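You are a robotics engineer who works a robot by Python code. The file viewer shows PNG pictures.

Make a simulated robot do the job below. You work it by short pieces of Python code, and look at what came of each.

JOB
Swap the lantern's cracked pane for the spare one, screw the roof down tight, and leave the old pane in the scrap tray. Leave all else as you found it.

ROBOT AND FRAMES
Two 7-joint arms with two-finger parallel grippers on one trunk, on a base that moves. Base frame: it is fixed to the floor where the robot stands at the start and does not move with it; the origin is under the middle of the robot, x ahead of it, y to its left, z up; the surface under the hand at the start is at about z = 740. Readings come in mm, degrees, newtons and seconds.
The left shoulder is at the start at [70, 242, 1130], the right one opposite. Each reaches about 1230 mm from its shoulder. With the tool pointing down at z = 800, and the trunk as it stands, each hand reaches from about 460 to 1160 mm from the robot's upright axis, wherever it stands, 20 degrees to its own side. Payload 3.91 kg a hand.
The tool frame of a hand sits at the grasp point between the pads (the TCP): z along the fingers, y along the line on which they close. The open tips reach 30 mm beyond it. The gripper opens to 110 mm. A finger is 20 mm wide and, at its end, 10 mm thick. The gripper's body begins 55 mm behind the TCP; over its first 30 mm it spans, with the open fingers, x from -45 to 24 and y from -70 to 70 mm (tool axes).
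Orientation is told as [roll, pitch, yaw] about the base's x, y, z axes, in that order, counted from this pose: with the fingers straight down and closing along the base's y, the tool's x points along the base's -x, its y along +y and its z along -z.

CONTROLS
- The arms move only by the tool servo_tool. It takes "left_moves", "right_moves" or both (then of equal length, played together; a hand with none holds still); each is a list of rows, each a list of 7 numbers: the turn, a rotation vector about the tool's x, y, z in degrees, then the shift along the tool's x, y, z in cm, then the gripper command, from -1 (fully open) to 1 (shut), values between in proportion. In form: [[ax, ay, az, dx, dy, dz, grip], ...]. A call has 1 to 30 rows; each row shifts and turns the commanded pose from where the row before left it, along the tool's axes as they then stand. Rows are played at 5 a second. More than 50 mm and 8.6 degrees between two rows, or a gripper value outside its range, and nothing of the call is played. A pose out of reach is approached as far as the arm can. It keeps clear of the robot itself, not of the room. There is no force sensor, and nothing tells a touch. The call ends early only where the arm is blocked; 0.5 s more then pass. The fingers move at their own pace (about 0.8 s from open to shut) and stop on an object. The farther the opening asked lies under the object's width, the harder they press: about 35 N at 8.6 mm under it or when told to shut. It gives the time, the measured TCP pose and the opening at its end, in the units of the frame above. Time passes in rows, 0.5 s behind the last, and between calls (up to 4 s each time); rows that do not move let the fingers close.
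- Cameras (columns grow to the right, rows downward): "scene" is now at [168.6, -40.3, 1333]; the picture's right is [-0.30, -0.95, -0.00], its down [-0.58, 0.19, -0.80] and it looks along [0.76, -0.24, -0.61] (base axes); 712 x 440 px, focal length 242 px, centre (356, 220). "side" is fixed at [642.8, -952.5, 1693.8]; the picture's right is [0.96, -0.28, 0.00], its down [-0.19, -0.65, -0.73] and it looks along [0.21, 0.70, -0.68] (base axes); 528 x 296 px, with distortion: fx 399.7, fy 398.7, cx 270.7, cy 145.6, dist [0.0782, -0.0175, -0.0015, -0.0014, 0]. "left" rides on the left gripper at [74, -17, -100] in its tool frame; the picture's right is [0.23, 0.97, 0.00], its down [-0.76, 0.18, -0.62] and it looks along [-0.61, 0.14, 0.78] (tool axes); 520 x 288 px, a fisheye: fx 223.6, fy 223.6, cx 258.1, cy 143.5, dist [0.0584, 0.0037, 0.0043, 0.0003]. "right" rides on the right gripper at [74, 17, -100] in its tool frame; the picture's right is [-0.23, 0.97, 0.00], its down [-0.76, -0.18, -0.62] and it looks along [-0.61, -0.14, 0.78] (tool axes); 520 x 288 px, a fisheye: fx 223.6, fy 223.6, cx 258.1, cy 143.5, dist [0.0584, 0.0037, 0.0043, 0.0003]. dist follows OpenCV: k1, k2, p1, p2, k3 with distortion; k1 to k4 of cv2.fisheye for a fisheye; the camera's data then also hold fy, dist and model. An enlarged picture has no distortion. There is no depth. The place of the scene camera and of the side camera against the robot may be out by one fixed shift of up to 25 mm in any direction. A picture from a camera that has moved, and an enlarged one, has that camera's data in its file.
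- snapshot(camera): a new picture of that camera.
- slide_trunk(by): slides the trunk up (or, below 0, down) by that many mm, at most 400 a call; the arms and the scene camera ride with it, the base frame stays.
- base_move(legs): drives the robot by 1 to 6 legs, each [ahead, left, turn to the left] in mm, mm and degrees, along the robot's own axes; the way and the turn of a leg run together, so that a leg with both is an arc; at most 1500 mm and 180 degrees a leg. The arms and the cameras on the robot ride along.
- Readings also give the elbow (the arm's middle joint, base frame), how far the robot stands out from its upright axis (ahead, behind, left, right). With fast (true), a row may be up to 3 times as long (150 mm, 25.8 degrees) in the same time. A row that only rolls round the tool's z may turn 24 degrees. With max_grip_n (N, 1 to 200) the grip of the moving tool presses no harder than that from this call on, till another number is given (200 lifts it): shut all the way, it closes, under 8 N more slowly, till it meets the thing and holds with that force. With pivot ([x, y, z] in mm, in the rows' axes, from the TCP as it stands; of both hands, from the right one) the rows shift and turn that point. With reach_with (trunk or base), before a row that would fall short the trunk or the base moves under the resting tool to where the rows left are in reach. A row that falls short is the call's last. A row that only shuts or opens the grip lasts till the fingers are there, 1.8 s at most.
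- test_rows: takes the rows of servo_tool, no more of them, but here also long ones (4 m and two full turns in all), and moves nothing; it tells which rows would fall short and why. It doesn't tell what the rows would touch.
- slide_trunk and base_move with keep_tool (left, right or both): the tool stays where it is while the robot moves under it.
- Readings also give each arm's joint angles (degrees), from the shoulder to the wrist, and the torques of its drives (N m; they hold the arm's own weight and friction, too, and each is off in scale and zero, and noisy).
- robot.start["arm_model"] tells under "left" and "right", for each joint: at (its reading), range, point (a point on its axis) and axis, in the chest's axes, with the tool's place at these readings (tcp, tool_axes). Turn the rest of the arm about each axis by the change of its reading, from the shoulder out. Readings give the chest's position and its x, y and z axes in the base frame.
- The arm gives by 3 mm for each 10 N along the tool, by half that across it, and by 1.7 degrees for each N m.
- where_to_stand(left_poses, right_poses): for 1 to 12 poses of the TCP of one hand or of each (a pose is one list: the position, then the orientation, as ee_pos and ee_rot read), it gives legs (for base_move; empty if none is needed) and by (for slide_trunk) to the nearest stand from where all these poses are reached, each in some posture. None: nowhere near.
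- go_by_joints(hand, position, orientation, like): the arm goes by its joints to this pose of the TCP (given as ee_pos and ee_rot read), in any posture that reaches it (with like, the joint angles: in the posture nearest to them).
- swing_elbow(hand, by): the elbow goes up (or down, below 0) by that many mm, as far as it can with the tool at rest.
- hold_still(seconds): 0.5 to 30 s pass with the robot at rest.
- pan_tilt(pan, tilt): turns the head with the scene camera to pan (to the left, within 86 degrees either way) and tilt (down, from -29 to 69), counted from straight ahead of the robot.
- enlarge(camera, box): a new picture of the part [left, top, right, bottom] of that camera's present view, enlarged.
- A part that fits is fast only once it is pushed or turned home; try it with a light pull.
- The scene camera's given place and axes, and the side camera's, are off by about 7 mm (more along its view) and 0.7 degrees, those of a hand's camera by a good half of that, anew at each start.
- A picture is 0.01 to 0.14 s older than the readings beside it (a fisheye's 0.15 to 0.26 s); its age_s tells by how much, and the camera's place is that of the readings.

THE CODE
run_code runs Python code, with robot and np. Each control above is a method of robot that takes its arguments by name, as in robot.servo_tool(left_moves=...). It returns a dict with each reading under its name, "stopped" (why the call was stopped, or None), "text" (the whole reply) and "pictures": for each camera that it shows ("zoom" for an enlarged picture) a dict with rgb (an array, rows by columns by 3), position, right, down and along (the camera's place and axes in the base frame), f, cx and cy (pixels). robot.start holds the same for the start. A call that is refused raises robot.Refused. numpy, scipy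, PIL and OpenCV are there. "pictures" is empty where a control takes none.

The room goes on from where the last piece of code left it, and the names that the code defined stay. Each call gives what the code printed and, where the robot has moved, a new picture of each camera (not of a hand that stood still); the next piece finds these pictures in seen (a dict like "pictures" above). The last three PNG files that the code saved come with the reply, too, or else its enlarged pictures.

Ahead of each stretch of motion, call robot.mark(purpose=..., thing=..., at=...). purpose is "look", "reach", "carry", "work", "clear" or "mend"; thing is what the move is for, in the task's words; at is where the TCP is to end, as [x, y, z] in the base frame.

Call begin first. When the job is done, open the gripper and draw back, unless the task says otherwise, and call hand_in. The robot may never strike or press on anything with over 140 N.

Request:
begin()

```text
The code runs in /workdir/runs/start0.
time: 0.0
left_ee_pos: [915.9, -83.1, 1187.7]
left_ee_rot: [0.1, 0.0, 0.0]
left_width: 109.9
left_joint angles: [104.5, 9.3, -85.2, 61.5, -80.8, 102.6, -126.1]
left_joint torques: [55.31, -3.94, 17.75, -8.67, -0.1, 0.52, 0.71]
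left_elbow: [590.2, 291.5, 1267.3]
right_ee_pos: [458.9, -580.3, 1136.6]
right_ee_rot: [0.1, 0.1, -0.1]
right_width: 110.0
right_joint angles: [27.4, 123.7, -22.6, 125.4, 119.1, -79.9, 18.3]
right_joint torques: [3.22, 25.53, 14.45, -6.22, 0.45, -0.32, 0.51]
right_elbow: [-33.3, -698.3, 1401.7]
trunk travel left (down, up): [-575.0, 365.0]
robot x, y, heading: [-1.0, -1.9, 0.0]
stands out: [979.0, 270.0, 375.0, 801.0]
chest position: [8.8, -5.6, 1129.5]
chest axes: [[1.0, 0.0, -0.0077], [0.0, 1.0, 0.0043], [0.0077, -0.0043, 1.0]]
head pan, tilt: [-17.7, 36.8]
at 0 s; pictures: scene, right, left, side
```

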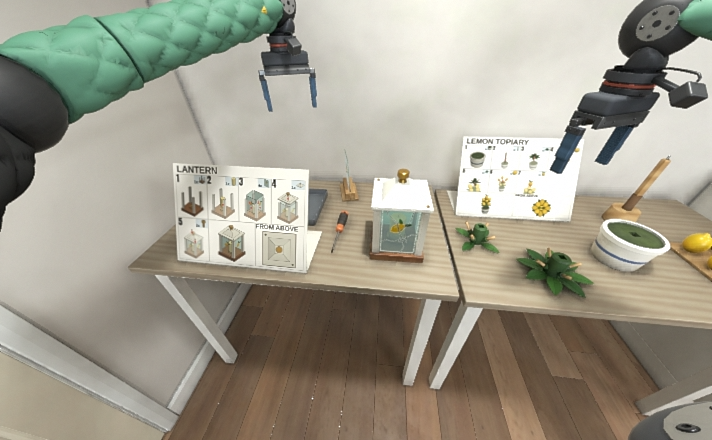

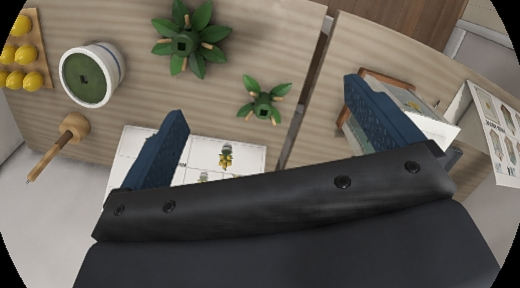

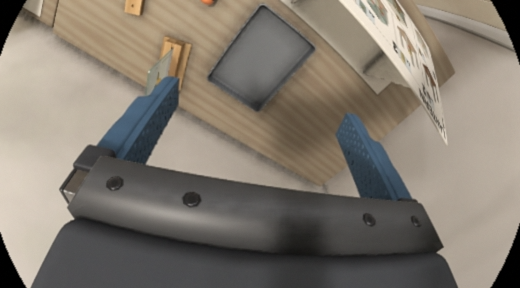

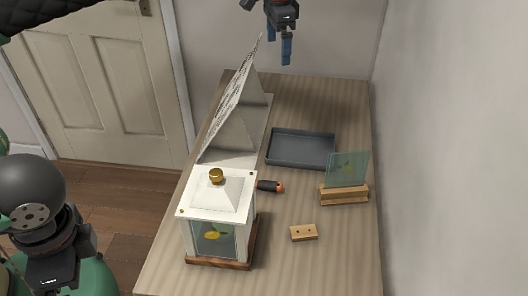

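```python
from PIL import Image
import cv2
def save(p, name, scale=1):
    im=Image.fromarray(p['rgb'])
    if scale!=1: im=im.resize((int(im.width*scale),int(im.height*scale)),Image.LANCZOS)
    im.save(name)
z1=robot.enlarge(camera='scene',box=[165,155,320,280])['pictures']['zoom']
z2=robot.enlarge(camera='scene',box=[320,140,450,275])['pictures']['zoom']
z3=robot.enlarge(camera='side',box=[160,140,300,280])['pictures']['zoom']
print(z1['rgb'].shape,z2['rgb'].shape,z3['rgb'].shape)
print({k:v for k,v in z1.items() if k!='rgb'})
print(robot.start.keys())
print(robot.start['arm_model'])
```

```text
(440, 712, 3) (440, 712, 3) (296, 528, 3)
{'position': array([ 168.6,  -40.3, 1333. ]), 'right': array([-0.3041, -0.9526, -0.0017]), 'down': array([-0.5765,  0.1854, -0.7958]), 'along': array([ 0.7584, -0.241 , -0.6056]), 'f': 853.0, 'cx': 755.5, 'cy': 228.8, 'age_s': 0.031}
dict_keys(['stopped', 'text', 'time', 'left_ee_pos', 'left_ee_rot', 'left_width', 'left_joint angles', 'left_joint torques', 'left_elbow', 'right_ee_pos', 'right_ee_rot', 'right_width', 'right_joint angles', 'right_joint torques', 'right_elbow', 'trunk travel left (down, up)', 'robot x, y, heading', 'stands out', 'chest position', 'chest axes', 'head pan, tilt', 'pictures', 'arm_model'])
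{'left': {'at': [104.51, 9.26, -85.24, 61.53, -80.79, 102.55, -126.11], 'range': [[-66.0, 170.0], [-23.0, 147.0], [-147.0, 147.0], [2.0, 144.0], [-164.0, 164.0], [-115.0, 115.0], [-172.0, 172.0]], 'point': [[61.3, 160.7, 0.5], [61.3, 247.3, 0.2], [216.0, 273.6, 41.4], [581.9, 298.4, 142.1], [702.0, 195.4, 185.2], [896.2, -71.7, 263.8], [897.0, -72.1, 208.8]], 'axis': [[0.0, -1.0, 0.0043], [-0.2579, 0.0041, 0.9662], [-0.9536, -0.162, -0.2539], [0.27, -0.086, -0.959], [-0.5719, 0.7869, -0.2315], [0.8078, 0.5894, 0.0076], [-0.0147, 0.0073, 0.9999]], 'slides': [False, False, False, False, False, False, False], 'tcp': [899.0, -73.1, 73.8], 'tool_axes': [[-0.9999, 0.0, -0.0147], [0.0001, 1.0, -0.0073], [0.0147, -0.0073, -0.9999]]}, 'right': {'at': [27.45, 123.68, -22.62, 125.42, 119.07, -79.91, 18.32], 'range': [[-66.0, 170.0], [-23.0, 147.0], [-147.0, 147.0], [2.0, 144.0], [-164.0, 164.0], [-115.0, 115.0], [-172.0, 172.0]], 'point': [[61.2, -151.1, 1.9], [61.2, -237.7, 2.2], [19.2, -372.4, 82.3], [-43.2, -694.5, 274.8], [119.4, -675.0, 266.7], [437.6, -570.5, 211.0], [438.3, -570.9, 156.0]], 'axis': [[0.0, -1.0, 0.0043], [-0.8838, -0.002, -0.4678], [-0.2595, -0.83, 0.4937], [-0.0193, 0.5156, 0.8566], [0.9372, 0.3077, -0.1641], [0.3137, -0.9495, 0.0113], [0.0143, -0.0072, -0.9999]], 'slides': [False, False, False, False, False, False, False], 'tcp': [440.3, -571.9, 21.1], 'tool_axes': [[-0.9999, 0.0005, -0.0143], [0.0006, 1.0, -0.0072], [0.0143, -0.0072, -0.9999]]}}
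at 0 s; pictures: 002_zoom.png, 003_zoom.png, 004_zoom.png
```

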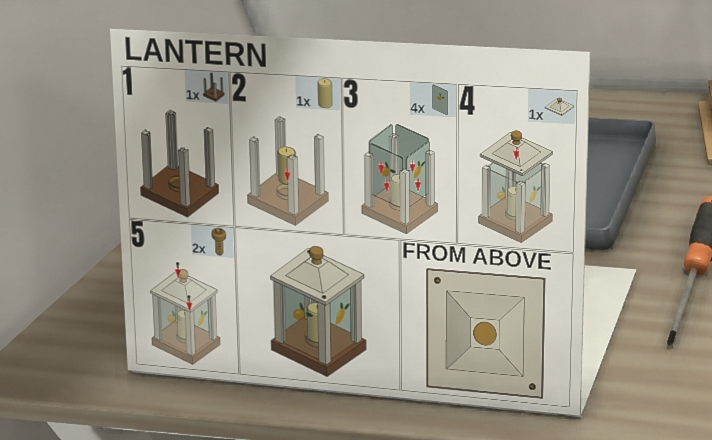

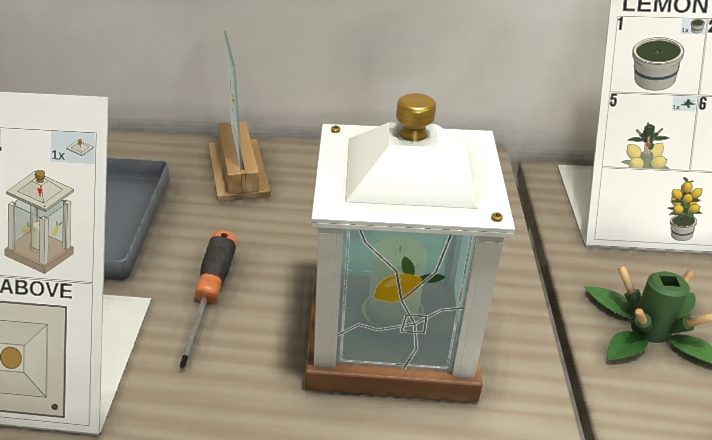

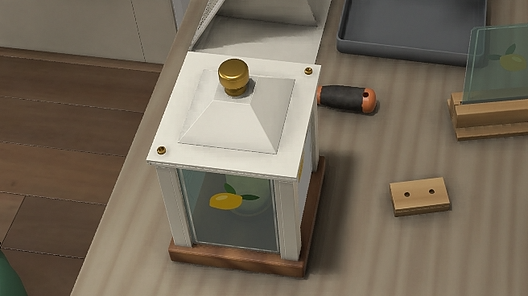

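```python
Z={}
def zoom(cam,box,name):
    z=robot.enlarge(camera=cam,box=box)['pictures']['zoom']; Z[name]=z; return z
z=zoom('scene',[365,165,440,215],'sc_roof'); print({k:v for k,v in z.items() if k!='rgb'})
z=zoom('scene',[310,205,370,260],'sc_driver'); print({k:v for k,v in z.items() if k!='rgb'})
z=zoom('side',[170,160,265,230],'sd_roof'); print({k:v for k,v in z.items() if k!='rgb'})
```

```text
{'position': array([ 168.6,  -40.3, 1333. ]), 'right': array([-0.3041, -0.9526, -0.0017]), 'down': array([-0.5765,  0.1854, -0.7958]), 'along': array([ 0.7584, -0.241 , -0.6056]), 'f': 2132.4, 'cx': -53.2, 'cy': 484.0, 'age_s': 0.031}
{'position': array([ 168.6,  -40.3, 1333. ]), 'right': array([-0.3041, -0.9526, -0.0017]), 'down': array([-0.5765,  0.1854, -0.7958]), 'along': array([ 0.7584, -0.241 , -0.6056]), 'f': 1938.5, 'cx': 484.0, 'cy': 120.0, 'age_s': 0.031}
{'position': array([ 642.8, -952.5, 1693.8]), 'right': array([ 0.9588, -0.2842,  0.    ]), 'down': array([-0.1937, -0.6534, -0.7318]), 'along': array([ 0.208 ,  0.7016, -0.6815]), 'f': 1691.9, 'cx': 487.9, 'cy': -61.0, 'age_s': 0.061}
at 0 s; pictures: 005_zoom.png, 006_zoom.png, 007_zoom.png
```

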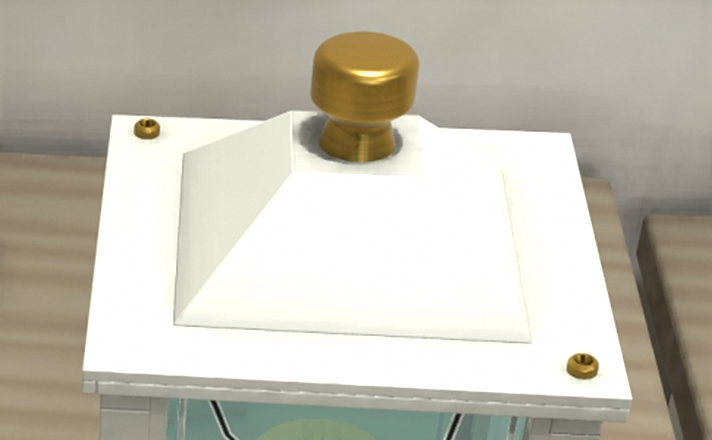

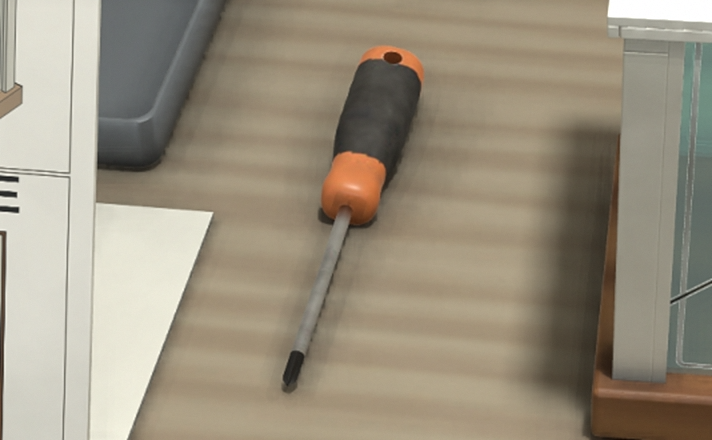

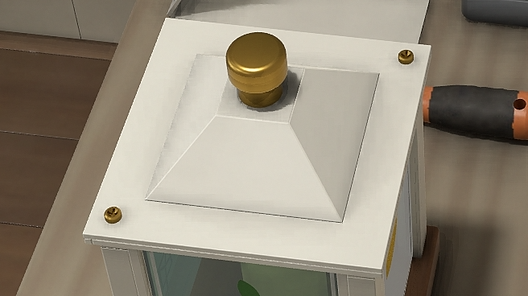

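```python
z=zoom('side',[280,140,385,250],'sd_pane'); print({k:v for k,v in z.items() if k!='rgb'})
z=zoom('side',[250,115,380,205],'sd_tray'); print({k:v for k,v in z.items() if k!='rgb'})
z=zoom('scene',[320,145,380,205],'sc_pane'); print({k:v for k,v in z.items() if k!='rgb'})
```

```text
{'position': array([ 642.8, -952.5, 1693.8]), 'right': array([ 0.9588, -0.2842,  0.    ]), 'down': array([-0.1937, -0.6534, -0.7318]), 'along': array([ 0.208 ,  0.7016, -0.6815]), 'f': 1077.7, 'cx': 98.1, 'cy': 15.0, 'age_s': 0.061}
{'position': array([ 642.8, -952.5, 1693.8]), 'right': array([ 0.9588, -0.2842,  0.    ]), 'down': array([-0.1937, -0.6534, -0.7318]), 'along': array([ 0.208 ,  0.7016, -0.6815]), 'f': 1313.6, 'cx': 119.2, 'cy': 100.7, 'age_s': 0.061}
{'position': array([ 168.6,  -40.3, 1333. ]), 'right': array([-0.3041, -0.9526, -0.0017]), 'down': array([-0.5765,  0.1854, -0.7958]), 'along': array([ 0.7584, -0.241 , -0.6056]), 'f': 1777.0, 'cx': 400.0, 'cy': 550.0, 'age_s': 0.031}
at 0 s; pictures: 008_zoom.png, 009_zoom.png, 010_zoom.png
```

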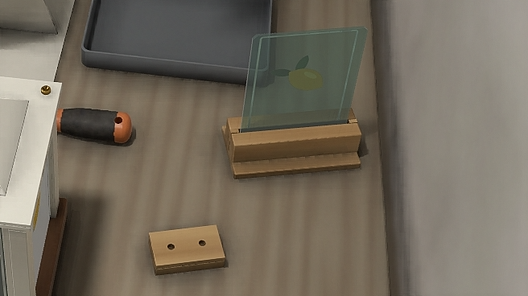

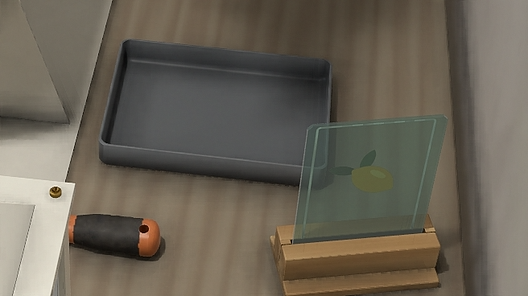

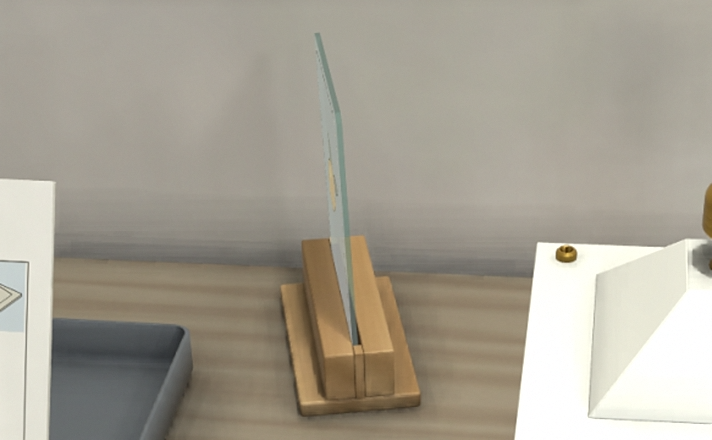

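```python
np.set_printoptions(precision=1,suppress=True,linewidth=150)
def ray(p,u,v):
    d=p['right']*(u-p['cx'])/p['f']+p['down']*(v-p['cy'])/p.get('fy',p['f'])+p['along']
    return np.array(p['position'],float), d/np.linalg.norm(d)
def tri(*obs):
    A=np.zeros((3,3));b=np.zeros(3);R=[]
    for p,u,v in obs:
        o,d=ray(p,u,v);M=np.eye(3)-np.outer(d,d);A+=M;b+=M@o;R.append((o,M))
    X=np.linalg.solve(A,b)
    return X,np.array([np.linalg.norm(M@(X-o)) for o,M in R])
def onz(p,u,v,z):
    o,d=ray(p,u,v);return o+d*(z-o[2])/d[2]
def proj(p,X):
    d=np.array(X,float)-p['position'];zz=d@p['along']
    return np.array([p['cx']+p['f']*(d@p['right'])/zz,p['cy']+p['f']*(d@p['down'])/zz])
a,b=Z['sc_roof'],Z['sd_roof']
for n,(pa,pb) in dict(sA=((583,360),(112,211)),sB=((147,123),(406,54)),knob=((365,50),(256,48)),cFR=((630,399),(83,234)),cFL=((85,371),(166,18)),cBL=((113,115),(431,45)),cBR=((570,133),(383,269))).items():
    print(n,*tri((a,*pa),(b,*pb)))
a,b=Z['sc_pane'],Z['sd_pane']
for n,(pa,pb) in dict(pTopNear=((339,110),(252,35)),pTopFar=((317,33),(367,27)),baseNR=((420,394),(234,174))).items():
    print(n,*tri((a,*pa),(b,*pb)))
print('driver',*tri((Z['sc_driver'],393,57),(Z['sd_pane'],118,120)))
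for k,v in robot.start['pictures'].items(): print(k,{kk:vv for kk,vv in v.items() if kk!='rgb'})
```

```text
sA [ 607.9 -371.8  986.2] [3.9 3.9]
sB [ 784.1 -306.7  985.9] [3.4 3.4]
knob [ 697.  -338.4 1048.9] [3.7 3.7]
cFR [ 591.5 -378.4  981.5] [3.7 3.7]
cFL [ 656.3 -234.8  980.4] [4.6 4.6]
cBL [ 800.4 -300.5  982. ] [3.6 3.6]
cBR [ 735.9 -445.2  983.3] [3.2 3.2]
pTopNear [1000.8 -271.2  961.7] [1.8 1.8]
pTopFar [1115.  -290.9  958.8] [2.4 2.4]
baseNR [ 981.6 -308.2  795.8] [3.5 3.5]
driver [ 880.7 -219.3  816. ] [4.4 4.4]
scene {'position': array([ 168.6,  -40.3, 1333. ]), 'right': array([-0.3, -1. , -0. ]), 'down': array([-0.6,  0.2, -0.8]), 'along': array([ 0.8, -0.2, -0.6]), 'f': 242.3, 'cx': 356.0, 'cy': 220.0, 'age_s': 0.031}
right {'position': array([ 382.9, -563.7, 1239. ]), 'right': array([ 0.2,  1. , -0. ]), 'down': array([ 0.8, -0.2,  0.6]), 'along': array([ 0.6, -0.1, -0.8]), 'f': 223.6, 'cx': 258.1, 'cy': 143.5, 'fy': 223.6, 'dist': array([0.1, 0. , 0. , 0. ]), 'model': 'fisheye', 'age_s': 0.236}
left {'position': array([ 843.5, -101.8, 1289.8]), 'right': array([-0.2,  1. ,  0. ]), 'down': array([0.8, 0.2, 0.6]), 'along': array([ 0.6,  0.1, -0.8]), 'f': 223.6, 'cx': 258.1, 'cy': 143.5, 'fy': 223.6, 'dist': array([0.1, 0. , 0. , 0. ]), 'model': 'fisheye', 'age_s': 0.186}
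side {'position': array([ 642.8, -952.5, 1693.8]), 'right': array([ 1. , -0.3,  0. ]), 'down': array([-0.2, -0.7, -0.7]), 'along': array([ 0.2,  0.7, -0.7]), 'f': 399.7, 'cx': 270.7, 'cy': 145.6, 'fy': 398.7, 'dist': array([ 0.1, -0. , -0. , -0. ,  0. ]), 'model': 'radial', 'age_s': 0.061}
at 0 s; pictures: none, as the robot has not moved
```

```python
z=zoom('scene',[245,50,335,120],'sc_L'); 
z=zoom('side',[230,0,330,75],'sd_L'); 
z=zoom('scene',[540,110,650,185],'sc_R');
for n in ['sc_L','sd_L']:
    for y in (55,-55,65,-65):
        print(n,y,proj(Z[n],[915.9,-83.1+y,1187.7-30]))
for y in (55,-55,65,-65): print(y,proj(Z['sc_R'],[458.9,-580.3+y,1136.6-30]))
```

```text
sc_L 55 [228.5 411.5]
sc_L -55 [478.3 391.9]
sc_L 65 [204.8 413.3]
sc_L -65 [500.1 390.2]
sd_L 55 [225.3 182.6]
sd_L -55 [275.7 267.8]
sd_L 65 [221.1 175.5]
sd_L -65 [280.6 276.2]
55 [ 75.6 414.1]
-55 [313.7 368.5]
65 [ 52.6 418.5]
-65 [334.1 364.5]
at 0 s; pictures: 011_zoom.png, 012_zoom.png, 013_zoom.png
```

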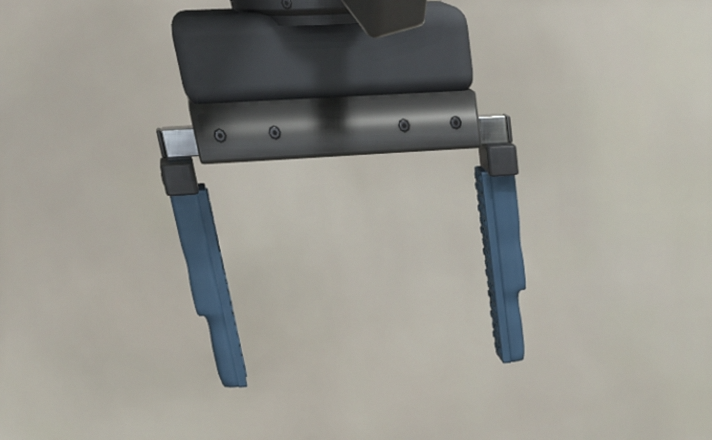

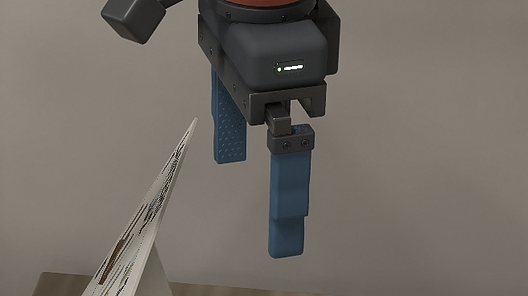

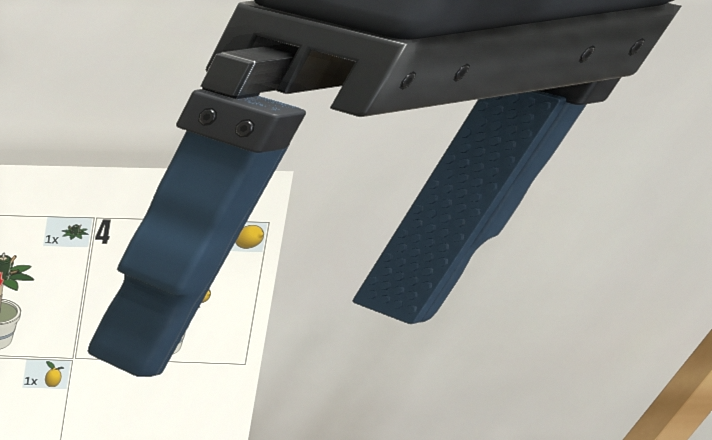

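```python
z=zoom('left',[110,0,230,110],'L_pane'); print({k:v for k,v in z.items() if k!='rgb'})
z=zoom('left',[195,0,330,120],'L_tray'); print({k:v for k,v in z.items() if k!='rgb'})
z=zoom('right',[330,55,470,165],'R_lan'); print({k:v for k,v in z.items() if k!='rgb'})
```

```text
{'position': array([ 843.5, -101.8, 1289.8]), 'right': array([-0.2,  1. ,  0. ]), 'down': array([0.8, 0.2, 0.6]), 'along': array([ 0.6,  0.1, -0.8]), 'f': 703.4, 'cx': 609.2, 'cy': 608.2, 'age_s': 0.186}
{'position': array([ 843.5, -101.8, 1289.8]), 'right': array([-0.2,  1. ,  0. ]), 'down': array([0.8, 0.2, 0.6]), 'along': array([ 0.6,  0.1, -0.8]), 'f': 740.9, 'cx': 241.8, 'cy': 576.2, 'age_s': 0.186}
{'position': array([ 382.9, -563.7, 1239. ]), 'right': array([ 0.2,  1. , -0. ]), 'down': array([ 0.8, -0.2,  0.6]), 'along': array([ 0.6, -0.1, -0.8]), 'f': 516.5, 'cx': -171.6, 'cy': 371.0, 'age_s': 0.236}
at 0 s; pictures: 014_zoom.png, 015_zoom.png, 016_zoom.png
```

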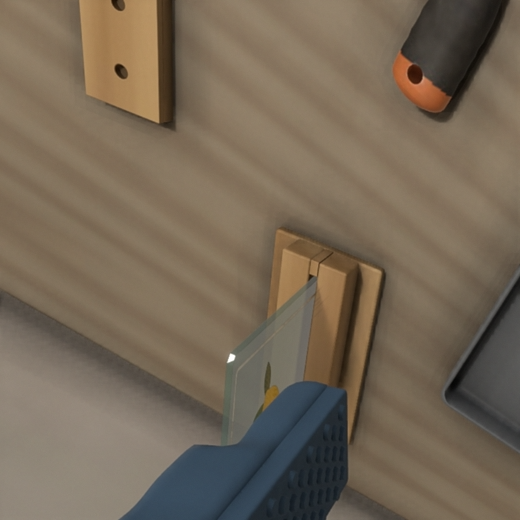

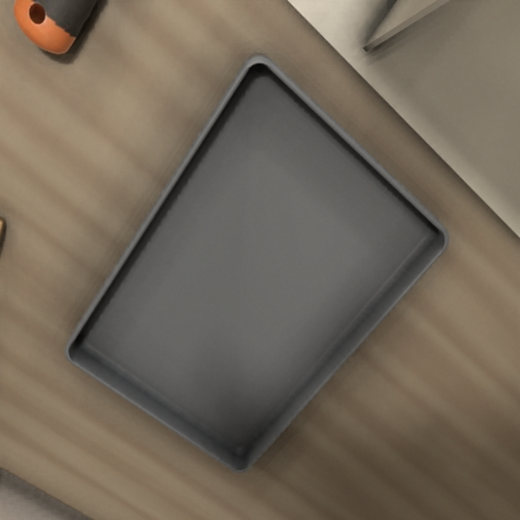

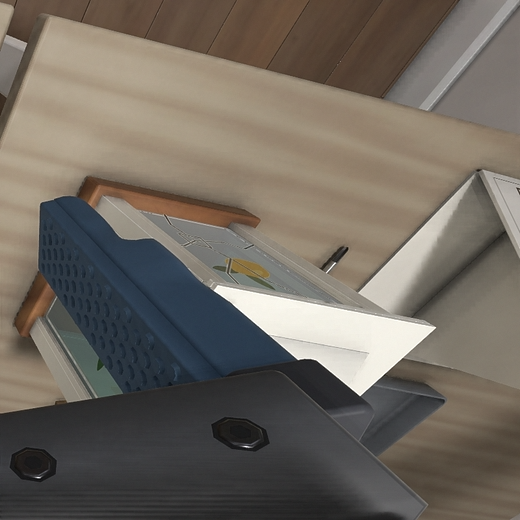

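```python
from scipy.optimize import least_squares
from scipy.spatial.transform import Rotation as Rot
camof=lambda n:{'sc':'scene','sd':'side','L':'left','R':'right'}[n.split('_')[0]]
OBS={
'drvhole':[('sc_driver',393,57),('sd_pane',118,120),('L_pane',415,74)],
'h1':[('sd_pane',171,246),('L_pane',118,3)],
'h2':[('sd_pane',202,243),('L_pane',121,71)],
'pTN':[('sc_pane',339,110),('sd_pane',252,35),('L_pane',231,358)],
'pTF':[('sc_pane',317,33),('sd_pane',367,27)],
'stNR':[('sc_pane',420,394),('sd_pane',234,174),('L_pane',278,229)],
'stNL':[('sc_pane',299,403),('L_pane',384,270)],
'cFR':[('sc_roof',630,399),('sd_roof',83,234),('R_lan',213,288)],
'cFL':[('sc_roof',85,371),('sd_roof',166,18),('R_lan',437,327)],
'cBL':[('sc_roof',113,115),('sd_roof',431,45)],
'cBR':[('sc_roof',570,133),('sd_roof',383,269)],
'sA':[('sc_roof',583,360),('sd_roof',112,211)],
'sB':[('sc_roof',147,123),('sd_roof',406,54)],
'knob':[('sc_roof',365,50),('sd_roof',256,48)],
'tip':[('sc_driver',288,385),('R_lan',346,247)],
'tray1':[('sd_tray',101,144),('L_tray',258,57)],
'tray2':[('sd_tray',125,41),('L_tray',447,238)],
'tray3':[('sd_tray',330,61),('L_tray',241,470)],
'tray4':[('sc_pane',188,327),('L_tray',68,353)],
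}
LP=np.array([915.9,-83.1,1187.7]);RP=np.array([458.9,-580.3,1136.6])
KNOWN=[(LP+[-10,60,-30],'sc_L',234,386),(LP+[-10,-60,-30],'sc_L',513,361),
 (LP+[0,55,-30],'sd_L',231,162),(LP+[0,-65,-30],'sd_L',286,257),
 (RP+[0,65,-30],'sc_R',122,367),(RP+[0,-55,-30],'sc_R',383,312)]
cams=['scene','side','left','right']
def corr(p,c):
    q=dict(p);R=Rot.from_rotvec(np.radians(c[3:6])).as_matrix()
    q['position']=np.array(p['position'])+c[:3]
    for k in('right','down','along'): q[k]=R@p[k]
    return q
names=list(OBS)
X0=np.array([tri(*[(Z[n],u,v) for n,u,v in OBS[k]])[0] for k in names])
def res(x):
    C={c:x[6*i:6*i+6] for i,c in enumerate(cams)};sh=x[24:27];X=x[27:].reshape(-1,3);r=[]
    for k,P in zip(names,X):
        for n,u,v in OBS[k]: r+=list((proj(corr(Z[n],C[camof(n)]),P)-[u,v])/2.0)
    for P,n,u,v in KNOWN: r+=list((proj(corr(Z[n],C[camof(n)]),P)-[u,v])/4.0)
    for c in cams:
        f=c in('scene','side')
        r+=list((C[c][:3]-(sh if f else 0))/(6 if f else 3))+list(C[c][3:]/(0.5 if f else 0.3))
    r+=list(sh/15)
    return np.array(r)
s=least_squares(res,np.r_[np.zeros(27),X0.ravel()])
CC={c:s.x[6*i:6*i+6] for i,c in enumerate(cams)}
np.set_printoptions(precision=2)
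print(CC,s.x[24:27],s.cost)
PT=dict(zip(names,s.x[27:].reshape(-1,3)))
for k in names: print(k,PT[k])
print(np.round(res(s.x),1))
```

```text
{'scene': array([  4.47,   7.72, -12.58,   0.75,   0.11,   0.04]), 'side': array([  5.15,   3.87, -14.98,  -0.08,   0.07,   0.48]), 'left': array([ 1.68, -2.37, -0.93, -0.16, -0.19, -0.31]), 'right': array([ 2.93,  0.53,  0.8 ,  0.04, -0.21, -0.23])} [  4.45   5.37 -12.76] 9.487479214463296
drvhole [ 882.38 -207.33  796.7 ]
h1 [ 888.06 -369.98  784.58]
h2 [ 919.27 -374.69  783.86]
pTN [1003.73 -259.22  943.13]
pTF [1117.53 -278.71  939.57]
stNR [ 985.66 -295.66  774.52]
stNL [ 995.17 -227.    776.91]
cFR [ 593.98 -369.01  961.08]
cFL [ 656.81 -224.21  962.39]
cBL [ 802.28 -289.58  962.75]
cBR [ 738.93 -434.9   962.18]
sA [ 610.01 -362.05  966.07]
sB [ 785.98 -295.82  966.62]
knob [ 698.6  -328.29 1029.66]
tip [ 720.17 -117.09  767.04]
tray1 [875.27 -89.46 791.94]
tray2 [939.44  48.09 793.24]
tray3 [1131.23  -40.98  793.97]
tray4 [1066.49 -179.3   795.3 ]
[ 0.5 -0.1 -0.1 -0.   0.6  0.1 -0.2  0.  -0.   0.1 -0.   0.  -0.   0.   0.3  0.2  0.5 -0.8  0.1 -0.2  0.   0.   0.  -0.   0.1 -0.1  0.3 -0.1  0.2
 -0.2 -0.   0.  -0.  -0.   0.4  0.3  0.7 -0.1  0.6  0.1 -0.3 -0.2 -0.6 -0.1 -0.5  0.  -0.1 -0.1 -0.   0.1 -0.  -0.  -0.   0.   0.   0.   0.  -0.1
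  0.   0.   0.  -0.1 -0.2 -0.2 -0.2  0.5  0.1  0.2  0.1  0.4 -0.4  0.  -0.1  0.2 -0.2  0.  -0.   0.1 -0.2  0.1 -0.   0.1 -1.   0.2 -1.2 -0.2  0.4
 -0.4  0.1 -0.2  0.3  0.3  0.4  0.  -1.  -0.2  0.5  0.4  0.   0.4  0.   1.5  0.2  0.1  0.1 -0.2 -0.4 -0.2  0.1  1.   0.6 -0.8 -0.3 -0.5 -0.6 -1.
  1.   0.2  0.3  0.1 -0.7 -0.8  0.3  0.4 -0.9]
at 0 s; pictures: none, as the robot has not moved
```

```python
S0=corr(robot.start['pictures']['scene'],CC['scene'])
cz=lambda n:corr(Z[n],CC[camof(n)])
th=np.radians(-24);U=np.array([np.cos(th),np.sin(th),0]);V=np.array([-np.sin(th),np.cos(th),0]);K=np.array([0,0,1.])
uv=lambda P:np.array([P@U,P@V,P[2]])
W=lambda u,v,z:U*u+V*v+K*z
for n,p in dict(tFL=(130,267),tFR=(458,296),tBR=(443,189),tB2=(320,178),cardBL=(177,260),cardBR=(307,272),cardBack=(321,231),lanFL=(370,260),lanFR=(424,263),top1=(456,217),plant=(478,245)).items():
    P=onz(S0,*p,765);print(n,P,uv(P))
for k in names: print(k,uv(PT[k]))
z=zoom('side',[185,20,305,180],'sd_card');z=zoom('scene',[120,140,340,290],'sc_card');z=zoom('side',[120,130,400,296],'sd_all')
```

```text
tFL [859.6  480.65 765.  ] [589.79 788.73 765.  ]
tFR [ 461.17 -400.31  765.  ] [ 584.13 -178.13  765.  ]
tBR [ 954.24 -680.93  765.  ] [1148.7  -233.94  765.  ]
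tB2 [1238.14 -179.87  765.  ] [1204.26  339.27  765.  ]
cardBL [846.57 350.12 765.  ] [630.97 664.19 765.  ]
cardBR [669.45 -31.09 765.  ] [624.21 243.89 765.  ]
cardBack [ 841.38 -106.76  765.  ] [812.06 244.69 765.  ]
lanFL [ 655.68 -223.76  765.  ] [690.01  62.27 765.  ]
lanFR [ 592.41 -375.02  765.  ] [ 693.73 -101.64  765.  ]
top1 [ 759.11 -608.34  765.  ] [ 940.92 -246.99  765.  ]
plant [ 606.28 -582.69  765.  ] [ 790.87 -285.72  765.  ]
drvhole [890.42 169.49 796.7 ]
h1 [961.77  23.21 784.58]
h2 [992.19  31.61 783.86]
pTN [1022.38  171.44  943.13]
pTF [1134.28  199.92  939.57]
stNR [1020.71  130.81  774.52]
stNL [1001.46  197.4   776.91]
cFR [692.72 -95.51 961.08]
cFL [691.22  62.33 962.39]
cBL [850.7   61.77 962.75]
cBR [851.93 -96.76 962.18]
sA [704.53 -82.63 966.07]
sB [838.35  49.44 966.62]
knob [ 771.72  -15.76 1029.66]
tip [705.53 185.95 767.04]
tray1 [835.99 274.28 791.94]
tray2 [838.66 426.04 793.24]
tray3 [1050.1   422.68  793.97]
tray4 [1047.21  269.98  795.3 ]
at 0 s; pictures: 017_zoom.png, 018_zoom.png, 019_zoom.png
```

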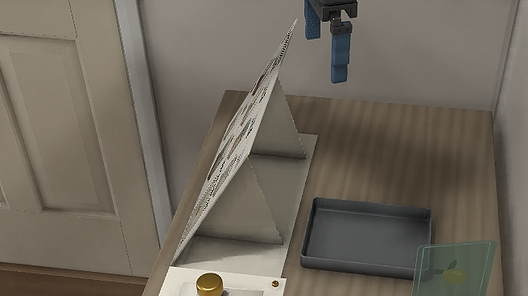

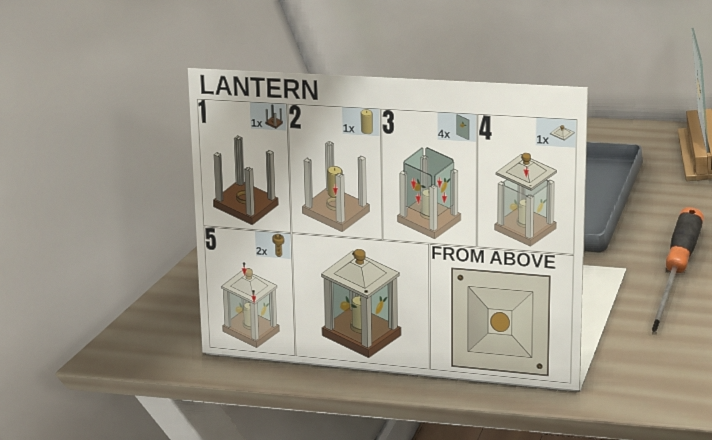

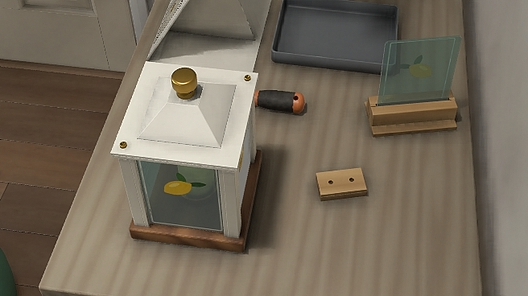

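```python
print('card TL',uv(tri((cz('sc_card'),188,68),(cz('sd_card'),297,18))[0]),tri((cz('sc_card'),188,68),(cz('sd_card'),297,18))[1])
o,d=ray(cz('sc_card'),587,87); t=(244-o@V)/(d@V); print('card TR',uv(o+t*d))
print('table back', [uv(onz(cz('sd_all'),*p,765)) for p in [(462,0),(478,290),(45,290),(148,5)]])
print('lantern base',[uv(onz(cz('sd_all'),*p,765)) for p in [(132,240),(246,252),(262,160)]])
print('block',[uv(onz(cz('sd_pane'),*p,784)) for p in [(148,232),(217,225),(225,258),(155,266)]])
print('driver', [uv(onz(cz('sc_driver'),*p,z_)) for p,z_ in [((288,385),767),((345,211),774),((356,160),785),((393,57),796),((394,46),790)]])
print('driver L', [uv(onz(cz('L_pane'),*p,z_)) for p,z_ in [((415,74),796),((418,106),783),((392,70),781),((450,98),781),((428,0),781),((502,0),781)]])
print('driver sd', [uv(onz(cz('sd_pane'),*p,z_)) for p,z_ in [((132,128),782),((100,110),781),((100,141),781),((62,109),781),((62,133),781)]])
AM=robot.start['arm_model']
def T_of(pos,rpy):
    T=np.eye(4);T[:3,:3]=Rot.from_euler('xyz',rpy,degrees=True).as_matrix()@np.diag([-1,1,-1.]);T[:3,3]=pos;return T
def pose_of(T):
    return list(T[:3,3])+list(Rot.from_matrix(T[:3,:3]@np.diag([-1,1,-1.])).as_euler('xyz',degrees=True))
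def fk(h,q,chest):
    m=AM[h];T=chest.copy();pts=[]
    for i in range(7):
        p=np.array(m['point'][i]);pts.append(T[:3,:3]@p+T[:3,3])
        a=np.array(m['axis'][i]);a=a/np.linalg.norm(a)
        R=Rot.from_rotvec(a*np.radians(q[i]-m['at'][i])).as_matrix()
        M=np.eye(4);M[:3,:3]=R;M[:3,3]=p-R@p;T=T@M
    E=np.eye(4);E[:3,:3]=np.array(m['tool_axes']).T;E[:3,3]=m['tcp']
    return T@E,np.array(pts)
def chest_of(r):
    C=np.eye(4);C[:3,:3]=np.array(r['chest axes']).T;C[:3,3]=r['chest position'];return C
C0=chest_of(robot.start)
for h in('left','right'):
    T,p=fk(h,robot.start[h+'_joint angles'],C0);print(pose_of(T),p[3])
```

```text
card TL [ 774.34  655.28 1027.06] [2.1 2.1]
card TR [ 773.15  244.   1021.42]
table back [array([1177.1 ,  492.43,  765.  ]), array([1172.96, -108.24,  765.  ]), array([ 597.7 , -188.57,  765.  ]), array([575.69, 393.84, 765.  ])]
lantern base [array([ 691.67, -100.09,  765.  ]), array([855.  , -96.15, 765.  ]), array([852.13,  62.39, 765.  ])]
block [array([937.88,  37.21, 784.  ]), array([1005.75,   55.25,  784.  ]), array([1015.82,   17.09,  784.  ]), array([948.82,  -1.53, 784.  ])]
driver [array([705.7 , 186.05, 767.  ]), array([805.51, 179.5 , 774.  ]), array([827.58, 177.67, 785.  ]), array([891.06, 170.14, 796.  ]), array([908.15, 172.46, 790.  ])]
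driver L [array([890.8 , 168.78, 796.  ]), array([905.28, 174.98, 783.  ]), array([899.38, 154.94, 781.  ]), array([890.96, 187.92, 781.  ]), array([859.71, 157.2 , 781.  ]), array([835.46, 189.6 , 781.  ])]
driver sd [array([905.99, 172.88, 782.  ]), array([867.5 , 195.08, 781.  ]), array([873.69, 150.51, 781.  ]), array([825.29, 190.71, 781.  ]), array([831.01, 156.05, 781.  ])]
[np.float64(908.6455653192479), np.float64(-78.23735460224104), np.float64(1196.3175546577577), np.float64(-0.1819473506438211), np.float64(-0.373433550865648), np.float64(0.0677107261671544)] [ 591.78  292.57 1268.33]
[np.float64(449.35836501702977), np.float64(-577.6205997927514), np.float64(1144.7493752005507), np.float64(-0.1577313969775558), np.float64(-0.35523212020871264), np.float64(-0.03279313594009601)] [ -32.12 -701.17 1401.89]
at 0 s; pictures: none, as the robot has not moved
```

```python
from scipy.spatial.transform import Slerp
np.set_printoptions(precision=1,suppress=True)
def frame(p,z,x=None,y=None):
    z=np.array(z,float);z/=np.linalg.norm(z)
    if x is not None:
        x=np.array(x,float);x=x-z*(x@z);x/=np.linalg.norm(x);y=np.cross(z,x)
    else:
        y=np.array(y,float);y=y-z*(y@z);y/=np.linalg.norm(y);x=np.cross(y,z)
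    T=np.eye(4);T[:3,0]=x;T[:3,1]=y;T[:3,2]=z;T[:3,3]=p;return T
def down(p,yaw): return T_of(p,[0,0,yaw])
def rows_from(T0,Ts,grips):
    out=[];A=T0
    for B,g in zip(Ts,grips):
        D=np.linalg.inv(A)@B
        out.append([float(v) for v in list(Rot.from_matrix(D[:3,:3]).as_rotvec(degrees=True))+list(D[:3,3]/10)+[g]]);A=B
    return out
def ik(h,T,chest,q0,sw=None):
    lo,hi=np.array(AM[h]['range']).T
    def r(q):
        F,p=fk(h,q,chest)
        e=list(F[:3,3]-T[:3,3])+list(Rot.from_matrix(F[:3,:3].T@T[:3,:3]).as_rotvec()*300)
        if sw is not None: e.append(0.3*(swivel(h,p)-sw))
        return np.r_[e,0.01*(q-q0)]
    s=least_squares(r,np.clip(q0,lo+1,hi-1),bounds=(lo,hi));F,p=fk(h,s.x,chest)
    return s.x,np.linalg.norm(s.fun[:6]),p
def swivel(h,p):
    a=p[5]-p[1];a/=np.linalg.norm(a);up=K-a*a[2];up/=np.linalg.norm(up);out=np.cross(up,a)*(1 if h=='left' else -1)
    e=p[3]-p[1];return np.degrees(np.arctan2(e@out,e@up))
for h in('left','right'): print(h,swivel(h,fk(h,robot.start[h+'_joint angles'],C0)[1]))
TR=T_of(robot.start['right_ee_pos'],robot.start['right_ee_rot']);TL=T_of(robot.start['left_ee_pos'],robot.start['left_ee_rot'])
G=down(W(825,178,782),-28)
r=robot.test_rows(right_moves=rows_from(TR,[down(W(825,178,1100),-28),G],[0,0]));print(r)
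b=np.radians(25)
poses=[pose_of(G),pose_of(down(W(772,-16,1018),-24)),pose_of(down(W(705,-17,950),66)),pose_of(down(W(1078,185,940),-9.7)),pose_of(frame(W(1005,348,815),-U*np.sin(b)-K*np.cos(b),x=-V))]
lp=[pose_of(down(W(704,-83,1136),0)),pose_of(down(W(992,32,960),0))]
print(robot.where_to_stand(left_poses=[[float(v) for v in p] for p in lp],right_poses=[[float(v) for v in p] for p in poses]))
```

```text
left 89.07047029301935
right 67.91315924491697
{'stopped': None, 'text': 'every row is in reach', 'every row is in reach': '', 'pictures': {}}
{'stopped': None, 'text': 'legs: [[225.0, -225.0, 0.0]]\nby: -100.0', 'legs': [[225.0, -225.0, 0.0]], 'by': -100.0, 'pictures': {}}
at 0 s; pictures: scene, side
```

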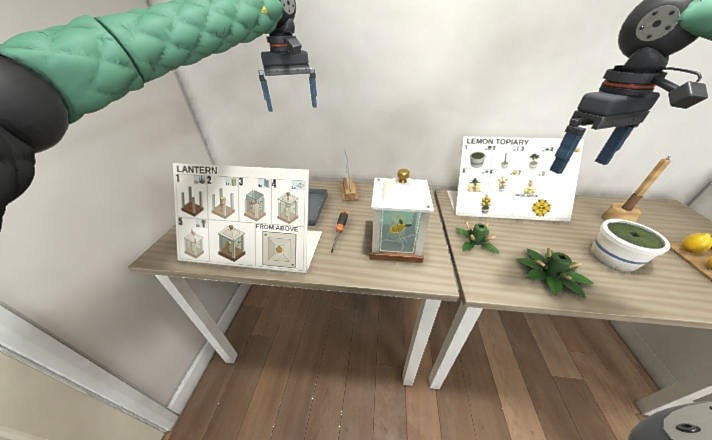

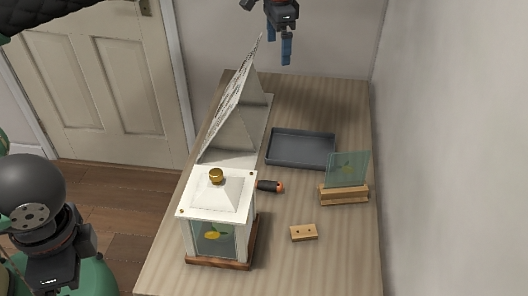

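```python
def chest_at(dx,dy,dz,turn=0):
    C=C0.copy();R=Rot.from_euler('z',turn,degrees=True).as_matrix();C[:3,:3]=R@C[:3,:3];C[:3,3]=R@C[:3,3]+[dx+8,dy-4,dz-8];return C
qR=np.array(robot.start['right_joint angles']);qL=np.array(robot.start['left_joint angles'])
b=np.radians(25)
KR=dict(pick=down(W(825,178,782),-28),
 hand=frame(W(700,110,1130),W(1,1,0),x=-K),
 hand2=frame(W(700,110,1130),W(0,1,0),x=-K),
 knob=down(W(772,-16,1018),-24),roofdown=down(W(900,160,830),-24),
 old=down(W(705,-17,950),66),oldup=down(W(705,-17,1140),66),old2=down(W(705,-17,950),-114),
 spare=down(W(1078,185,940),-9.7),spareup=down(W(1078,185,1130),-9.7),spare2=down(W(1078,185,940),170.3),
 tray=frame(W(1005,348,815),-U*np.sin(b)-K*np.cos(b),x=-V),tray2=frame(W(1005,348,815),-U*np.sin(b)-K*np.cos(b),x=V))
KL=dict(hand=down(W(700,110,1180),0),A=down(W(704,-83,1136),0),B=down(W(838,49,1136),0),blk=down(W(992,32,960),0))
for st in [(170,-10,120,0)]:
    C=chest_at(*st);print(st,uv(np.array(st[:3],float)))
    for h,KK,q0 in(('right',KR,np.array([60,40,-60,80,90,-80,0.])),('left',KL,qL)):
        for k,T in KK.items():
            for sw in (45,75):
                q,e,p=ik(h,T,C,q0,sw);print(h,k,sw,q,round(e,1),'elb',uv(p[3]),round(swivel(h,p)))
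```

```text
(170, -10, 120, 0) [159.4  60.  120. ]
right pick 45 [ 106.7   26.5 -145.9  112.    87.2  -40.1  107.1] 0.0 elb [ 861.5 -142.2 1354.9] 45
right pick 75 [  84.8   42.2 -114.9  112.    74.6  -65.5  102.1] 0.0 elb [ 852.7 -272.5 1188.3] 75
right hand 45 [ 113.6   53.7 -147.   144.   -43.5  -72.4  126.9] 104.7 elb [ 796.6 -391.2 1348.7] 59
right hand 75 [ 100.4   62.  -131.   144.   -42.7  -64.4  117.9] 104.7 elb [ 774.8 -444.7 1268.8] 71
right hand2 45 [ 32.7  78.3 -47.2 144.  164.   -4.8 -91.1] 4.1 elb [ 631.  -574.5 1141.3] 94
right hand2 75 [ 32.2  78.2 -46.7 144.  164.   -4.8 -91.1] 4.0 elb [ 630.6 -574.4 1140.1] 94
right knob 45 [ 135.    60.8 -147.   136.3   93.3  -64.8   88.3] 0.3 elb [ 721.3 -466.5 1419.2] 65
right knob 75 [ 120.7   67.8 -129.4  136.3   90.1  -74.7   88.5] 0.0 elb [ 722.7 -496.3 1339.8] 75
right roofdown 45 [ 110.9   30.2 -146.1  107.2   98.1  -42.6   88.2] 0.0 elb [ 852.5 -180.1 1384.1] 45
right roofdown 75 [  88.4   45.1 -112.9  107.2   81.3  -67.5   88. ] 0.0 elb [ 847.6 -297.3 1216.5] 75
right old 45 [ 125.5   60.3 -147.   142.7   80.2  -61.6   10.3] 0.3 elb [ 747.1 -452.2 1383.2] 64
right old 75 [ 108.9   68.2 -127.2  142.7   78.5  -72.7    8. ] 0.0 elb [ 735.1 -491.9 1295.2] 75
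right oldup 45 [ 153.1   60.5 -147.   143.1  108.3  -71.1   -1. ] 0.5 elb [ 661.5 -491.6 1481.2] 67
right oldup 75 [ 142.2   66.5 -133.9  143.1  105.8  -78.9    1.4] 0.0 elb [ 681.5 -509.5 1416.4] 75
right old2 45 [  16.4   53.6  -22.   142.5   65.7 -115.   172. ] 9.9 elb [ 620.9 -472.6  933.2] 122
right old2 75 [  16.3   53.5  -21.9  142.5   65.7 -115.   172. ] 9.8 elb [ 620.5 -472.4  932.6] 122
right spare 45 [ 113.2   28.1 -142.9   84.6  120.   -54.2   46.5] 0.0 elb [ 846.9 -161.8 1407.3] 45
right spare 75 [  94.5   39.6 -109.3   84.6   95.2  -74.    53.4] 0.0 elb [ 861.3 -245.7 1264.4] 75
right spareup 45 [ 126.9   28.2 -143.2   85.3  128.7  -64.8   42.2] 0.0 elb [ 799.3 -184.2 1511.3] 45
right spareup 75 [ 108.1   39.9 -109.6   85.3  104.5  -83.6   51.9] 0.0 elb [ 844.8 -255.5 1366.6] 75
right spare2 45 [ 113.2   28.1 -142.8   84.5  119.9  -54.2 -133.5] 0.0 elb [ 847.1 -162.1 1406.9] 45
right spare2 75 [  94.5   39.6 -109.3   84.6   95.2  -74.  -126.6] 0.0 elb [ 861.4 -245.7 1264.3] 75
right tray 45 [  95.6   12.  -137.9   61.8  145.4  -68.2  -40.9] 0.0 elb [ 855.2    3.  1267.5] 45
right tray 75 [  82.9   20.  -108.2   61.8  117.   -80.2  -30.1] 0.0 elb [ 863.4  -63.4 1166.4] 75
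right tray2 45 [  95.7   11.9 -138.    61.8  145.5  -68.2  139. ] 0.0 elb [ 855.1    3.4 1267.7] 45
right tray2 75 [  82.9   20.  -108.2   61.8  117.   -80.2  149.9] 0.0 elb [ 863.4  -63.2 1166.5] 75
left hand 45 [ 133.6    6.7 -114.5  116.2  -53.4   59.5  -90.5] 0.0 elb [ 489.9  499.5 1604. ] 45
left hand 75 [109.6  12.5 -92.9 116.2 -72.2  83.  -77.9] 0.0 elb [ 562.9  588.8 1419.8] 75
left A 45 [ 128.7  -12.3 -107.7  104.4  -54.5   59.7  -79.3] 0.0 elb [ 572.6  339.9 1559.3] 45
left A 75 [106.   -8.4 -92.1 104.4 -75.6  81.9 -68.5] 0.0 elb [ 646.4  410.5 1387.3] 75
left B 45 [ 125.4   -5.  -116.9   95.5  -52.7   62.2  -97.9] 0.0 elb [ 574.3  417.3 1539.2] 45
left B 75 [105.1   1.1 -96.3  95.5 -75.4  82.8 -87.4] 0.0 elb [ 623.1  498.  1379.5] 75
left blk 45 [ 107.7  -17.8 -127.1   67.5  -53.8   60.8 -110.2] 0.0 elb [ 659.2  331.  1374.6] 45
left blk 75 [  93.   -10.8 -105.2   67.5  -81.    76.6 -103.2] 0.0 elb [ 668.4  397.8 1259.9] 75
at 0 s; pictures: none, as the robot has not moved
```

```python
def obst_pts():
    O={}
    O['roof']=np.array([W(u,v,962) for u in np.linspace(691,851,9) for v in np.linspace(-96,62,9)]+[W(772+a,-16+b_,1030) for a in(-15,15) for b_ in(-15,15)])
    O['card']=np.array([W(625+149*t,v,765+260*t) for t in np.linspace(0,1,14) for v in np.linspace(244,660,22)])
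    O['card2']=np.array([W(940+149*t,v,765+260*t) for t in np.linspace(0,1,10) for v in np.linspace(-660,-247,15)])
    O['spare']=np.array([W(1022+112*t,171+28*t,943) for t in np.linspace(0,1,6)])
    return O
OB=obst_pts()
def segd(P,a,b):
    d=b-a;t=np.clip((P-a)@d/(d@d),0,1);return np.linalg.norm(P-a-t[:,None]*d,axis=1).min()
def clear(p): return {k:round(segd(P,p[3],p[5])) for k,P in OB.items()}
KR['pick']=down(W(825,178,798),-28);KR['hand']=frame(W(860,130,1160),W(np.cos(.7),np.sin(.7),0),x=-K)
for st in [(130,20,100,0),(130,20,200,0)]:
    C=chest_at(*st);print(st)
    for k in['pick','roofdown','hand','old','oldup','tray']:
        for sw in (45,60,75):
            q,e,p=ik('right',KR[k],C,np.array([80,40,-100,80,90,-70,0.]),sw);print(k,sw,q,round(e,1),'elb',uv(p[3]),round(swivel('right',p)),clear(p))
```

```text
(130, 20, 100, 0)
pick 45 [ 110.    29.1 -146.1  109.3   94.8  -41.7   97.1] 0.0 elb [ 806.1 -157.6 1358.8] 45 {'roof': 104, 'card': 91, 'card2': 400, 'spare': 202}
pick 60 [ 100.8   37.9 -131.6  109.3   86.6  -54.3   97.3] 0.0 elb [ 811.2 -227.5 1281. ] 60 {'roof': 78, 'card': 91, 'card2': 351, 'spare': 202}
pick 75 [  87.6   44.3 -113.6  109.3   79.4  -66.8   95.5] 0.0 elb [ 800.8 -279.  1190.5] 75 {'roof': 45, 'card': 91, 'card2': 313, 'spare': 202}
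roofdown 45 [ 112.    31.6 -146.2  102.6  103.9  -44.4   79.6] 0.0 elb [ 800.5 -182.9 1370.7] 45 {'roof': 119, 'card': 151, 'card2': 376, 'spare': 145}
roofdown 60 [ 102.9   40.  -130.9  102.6   93.5  -56.3   82. ] 0.0 elb [ 805.2 -247.3 1295. ] 60 {'roof': 110, 'card': 151, 'card2': 335, 'spare': 145}
roofdown 75 [  89.8   45.9 -112.   102.6   84.7  -68.4   81.8] 0.0 elb [ 797.2 -292.8 1206.9] 75 {'roof': 95, 'card': 151, 'card2': 302, 'spare': 145}
hand 45 [ 131.1   58.1 -147.   136.5  -20.5  -57.1  124.7] 0.2 elb [ 692.  -431.7 1398.2] 62 {'roof': 137, 'card': 278, 'card2': 450, 'spare': 410}
hand 60 [ 131.2   58.2 -147.   136.5  -20.5  -57.   124.6] 0.0 elb [ 691.9 -432.  1398. ] 63 {'roof': 137, 'card': 278, 'card2': 450, 'spare': 410}
hand 75 [ 114.2   66.5 -126.2  136.5  -16.1  -53.2  110.5] 0.0 elb [ 690.  -471.7 1302. ] 75 {'roof': 137, 'card': 278, 'card2': 433, 'spare': 410}
old 45 [ 129.    63.  -147.   138.    85.7  -63.7    1.5] 0.3 elb [ 679.8 -463.5 1364.1] 65 {'roof': 122, 'card': 293, 'card2': 440, 'spare': 418}
old 60 [ 129.    63.1 -147.   138.    85.7  -63.7    1.5] 0.1 elb [ 679.6 -463.9 1363.8] 65 {'roof': 122, 'card': 293, 'card2': 440, 'spare': 418}
old 75 [ 114.6   69.6 -129.5  138.    83.4  -72.9    0.5] 0.0 elb [ 672.6 -493.3 1290.5] 75 {'roof': 122, 'card': 293, 'card2': 430, 'spare': 418}
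oldup 45 [ 153.8   62.4 -147.   137.4  109.8  -74.8   -7.5] 0.5 elb [ 607.6 -492.7 1449.4] 69 {'roof': 305, 'card': 407, 'card2': 537, 'spare': 534}
oldup 60 [ 153.8   62.5 -147.   137.4  109.8  -74.8   -7.5] 0.2 elb [ 607.4 -493.1 1448.9] 69 {'roof': 305, 'card': 407, 'card2': 537, 'spare': 534}
oldup 75 [ 146.3   66.7 -137.6  137.4  107.7  -80.2   -5.6] 0.0 elb [ 621.6 -505.  1404.1] 75 {'roof': 305, 'card': 407, 'card2': 529, 'spare': 534}
tray 45 [  94.6   11.7 -137.3   54.2  146.1  -73.8  -44.9] 0.0 elb [ 806.    17.  1238.3] 45 {'roof': 193, 'card': 202, 'card2': 433, 'spare': 141}
tray 60 [  89.5   15.9 -122.7   54.2  131.6  -78.5  -39.4] 0.0 elb [ 813.4  -15.9 1197.5] 60 {'roof': 157, 'card': 203, 'card2': 395, 'spare': 128}
tray 75 [  83.3   18.7 -107.4   54.2  117.8  -84.3  -35.4] 0.0 elb [ 813.3  -39.4 1150. ] 75 {'roof': 117, 'card': 201, 'card2': 365, 'spare': 112}
(130, 20, 200, 0)
pick 45 [ 100.2   27.3 -145.6  103.2   88.   -38.6  100.2] 0.0 elb [ 821.6 -134.5 1378.9] 45 {'roof': 107, 'card': 91, 'card2': 408, 'spare': 202}
pick 60 [  91.4   35.8 -131.1  103.2   80.4  -50.7   98.4] 0.0 elb [ 818.1 -206.  1309. ] 60 {'roof': 90, 'card': 91, 'card2': 363, 'spare': 202}
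pick 75 [  79.2   41.8 -113.5  103.2   73.5  -62.5   95.2] 0.0 elb [ 798.3 -260.6 1227.7] 75 {'roof': 57, 'card': 91, 'card2': 332, 'spare': 202}
roofdown 45 [ 102.3   30.2 -145.1   97.3   97.8  -40.8   82.1] 0.0 elb [ 818.4 -161.6 1394.7] 45 {'roof': 121, 'card': 151, 'card2': 383, 'spare': 145}
roofdown 60 [  93.5   38.1 -129.7   97.3   87.8  -52.4   82.9] 0.0 elb [ 814.6 -227.  1325.7] 60 {'roof': 114, 'card': 151, 'card2': 346, 'spare': 145}
roofdown 75 [  81.2   43.6 -111.3   97.3   79.2  -64.    81.4] 0.0 elb [ 797.2 -274.9 1245.4] 75 {'roof': 103, 'card': 151, 'card2': 318, 'spare': 145}
hand 45 [ 118.4   56.  -147.   133.5  -31.6  -63.4  129. ] 0.2 elb [ 730.4 -402.  1446.8] 59 {'roof': 137, 'card': 278, 'card2': 450, 'spare': 410}
hand 60 [ 117.7   56.6 -146.   133.6  -31.6  -62.9  128.2] 0.0 elb [ 729.3 -406.  1441.3] 60 {'roof': 137, 'card': 278, 'card2': 449, 'spare': 410}
hand 75 [  97.7   65.9 -121.3  133.6  -29.1  -55.7  114. ] 0.0 elb [ 706.5 -460.6 1336.5] 75 {'roof': 137, 'card': 278, 'card2': 435, 'spare': 410}
old 45 [ 115.9   60.1 -147.   134.5   74.2  -57.1    6.6] 0.2 elb [ 717.4 -431.7 1419.7] 61 {'roof': 122, 'card': 293, 'card2': 441, 'spare': 418}
old 60 [ 115.9   60.2 -147.   134.5   74.2  -57.1    6.6] 0.0 elb [ 717.2 -432.  1419.6] 61 {'roof': 122, 'card': 293, 'card2': 441, 'spare': 418}
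old 75 [  95.3   69.  -121.8  134.5   71.8  -69.8    2.3] 0.0 elb [ 688.4 -482.5 1323.4] 75 {'roof': 122, 'card': 293, 'card2': 432, 'spare': 418}
oldup 45 [ 141.1   63.8 -147.   139.    97.1  -69.2   -2.7] 0.4 elb [ 645.9 -482.4 1503.2] 68 {'roof': 305, 'card': 407, 'card2': 538, 'spare': 534}
oldup 60 [ 141.1   63.8 -147.   139.    97.1  -69.2   -2.8] 0.2 elb [ 645.6 -482.9 1502.8] 68 {'roof': 305, 'card': 407, 'card2': 538, 'spare': 534}
oldup 75 [ 131.2   68.8 -134.8  139.    95.   -76.    -2. ] 0.0 elb [ 650.8 -500.5 1447.8] 75 {'roof': 305, 'card': 407, 'card2': 531, 'spare': 534}
tray 45 [  85.9    8.8 -137.4   45.1  145.4  -72.5  -48.5] 0.0 elb [ 794.7   42.1 1256.6] 45 {'roof': 212, 'card': 198, 'card2': 458, 'spare': 148}
tray 60 [  81.6   12.3 -122.7   45.1  130.4  -76.4  -43.9] 0.0 elb [ 797.9   13.8 1224.6] 60 {'roof': 180, 'card': 196, 'card2': 430, 'spare': 139}
tray 75 [  76.5   14.6 -107.6   45.1  116.1  -81.4  -40.6] 0.0 elb [ 794.6   -7.1 1187.3] 75 {'roof': 145, 'card': 191, 'card2': 408, 'spare': 128}
at 0 s; pictures: none, as the robot has not moved
```

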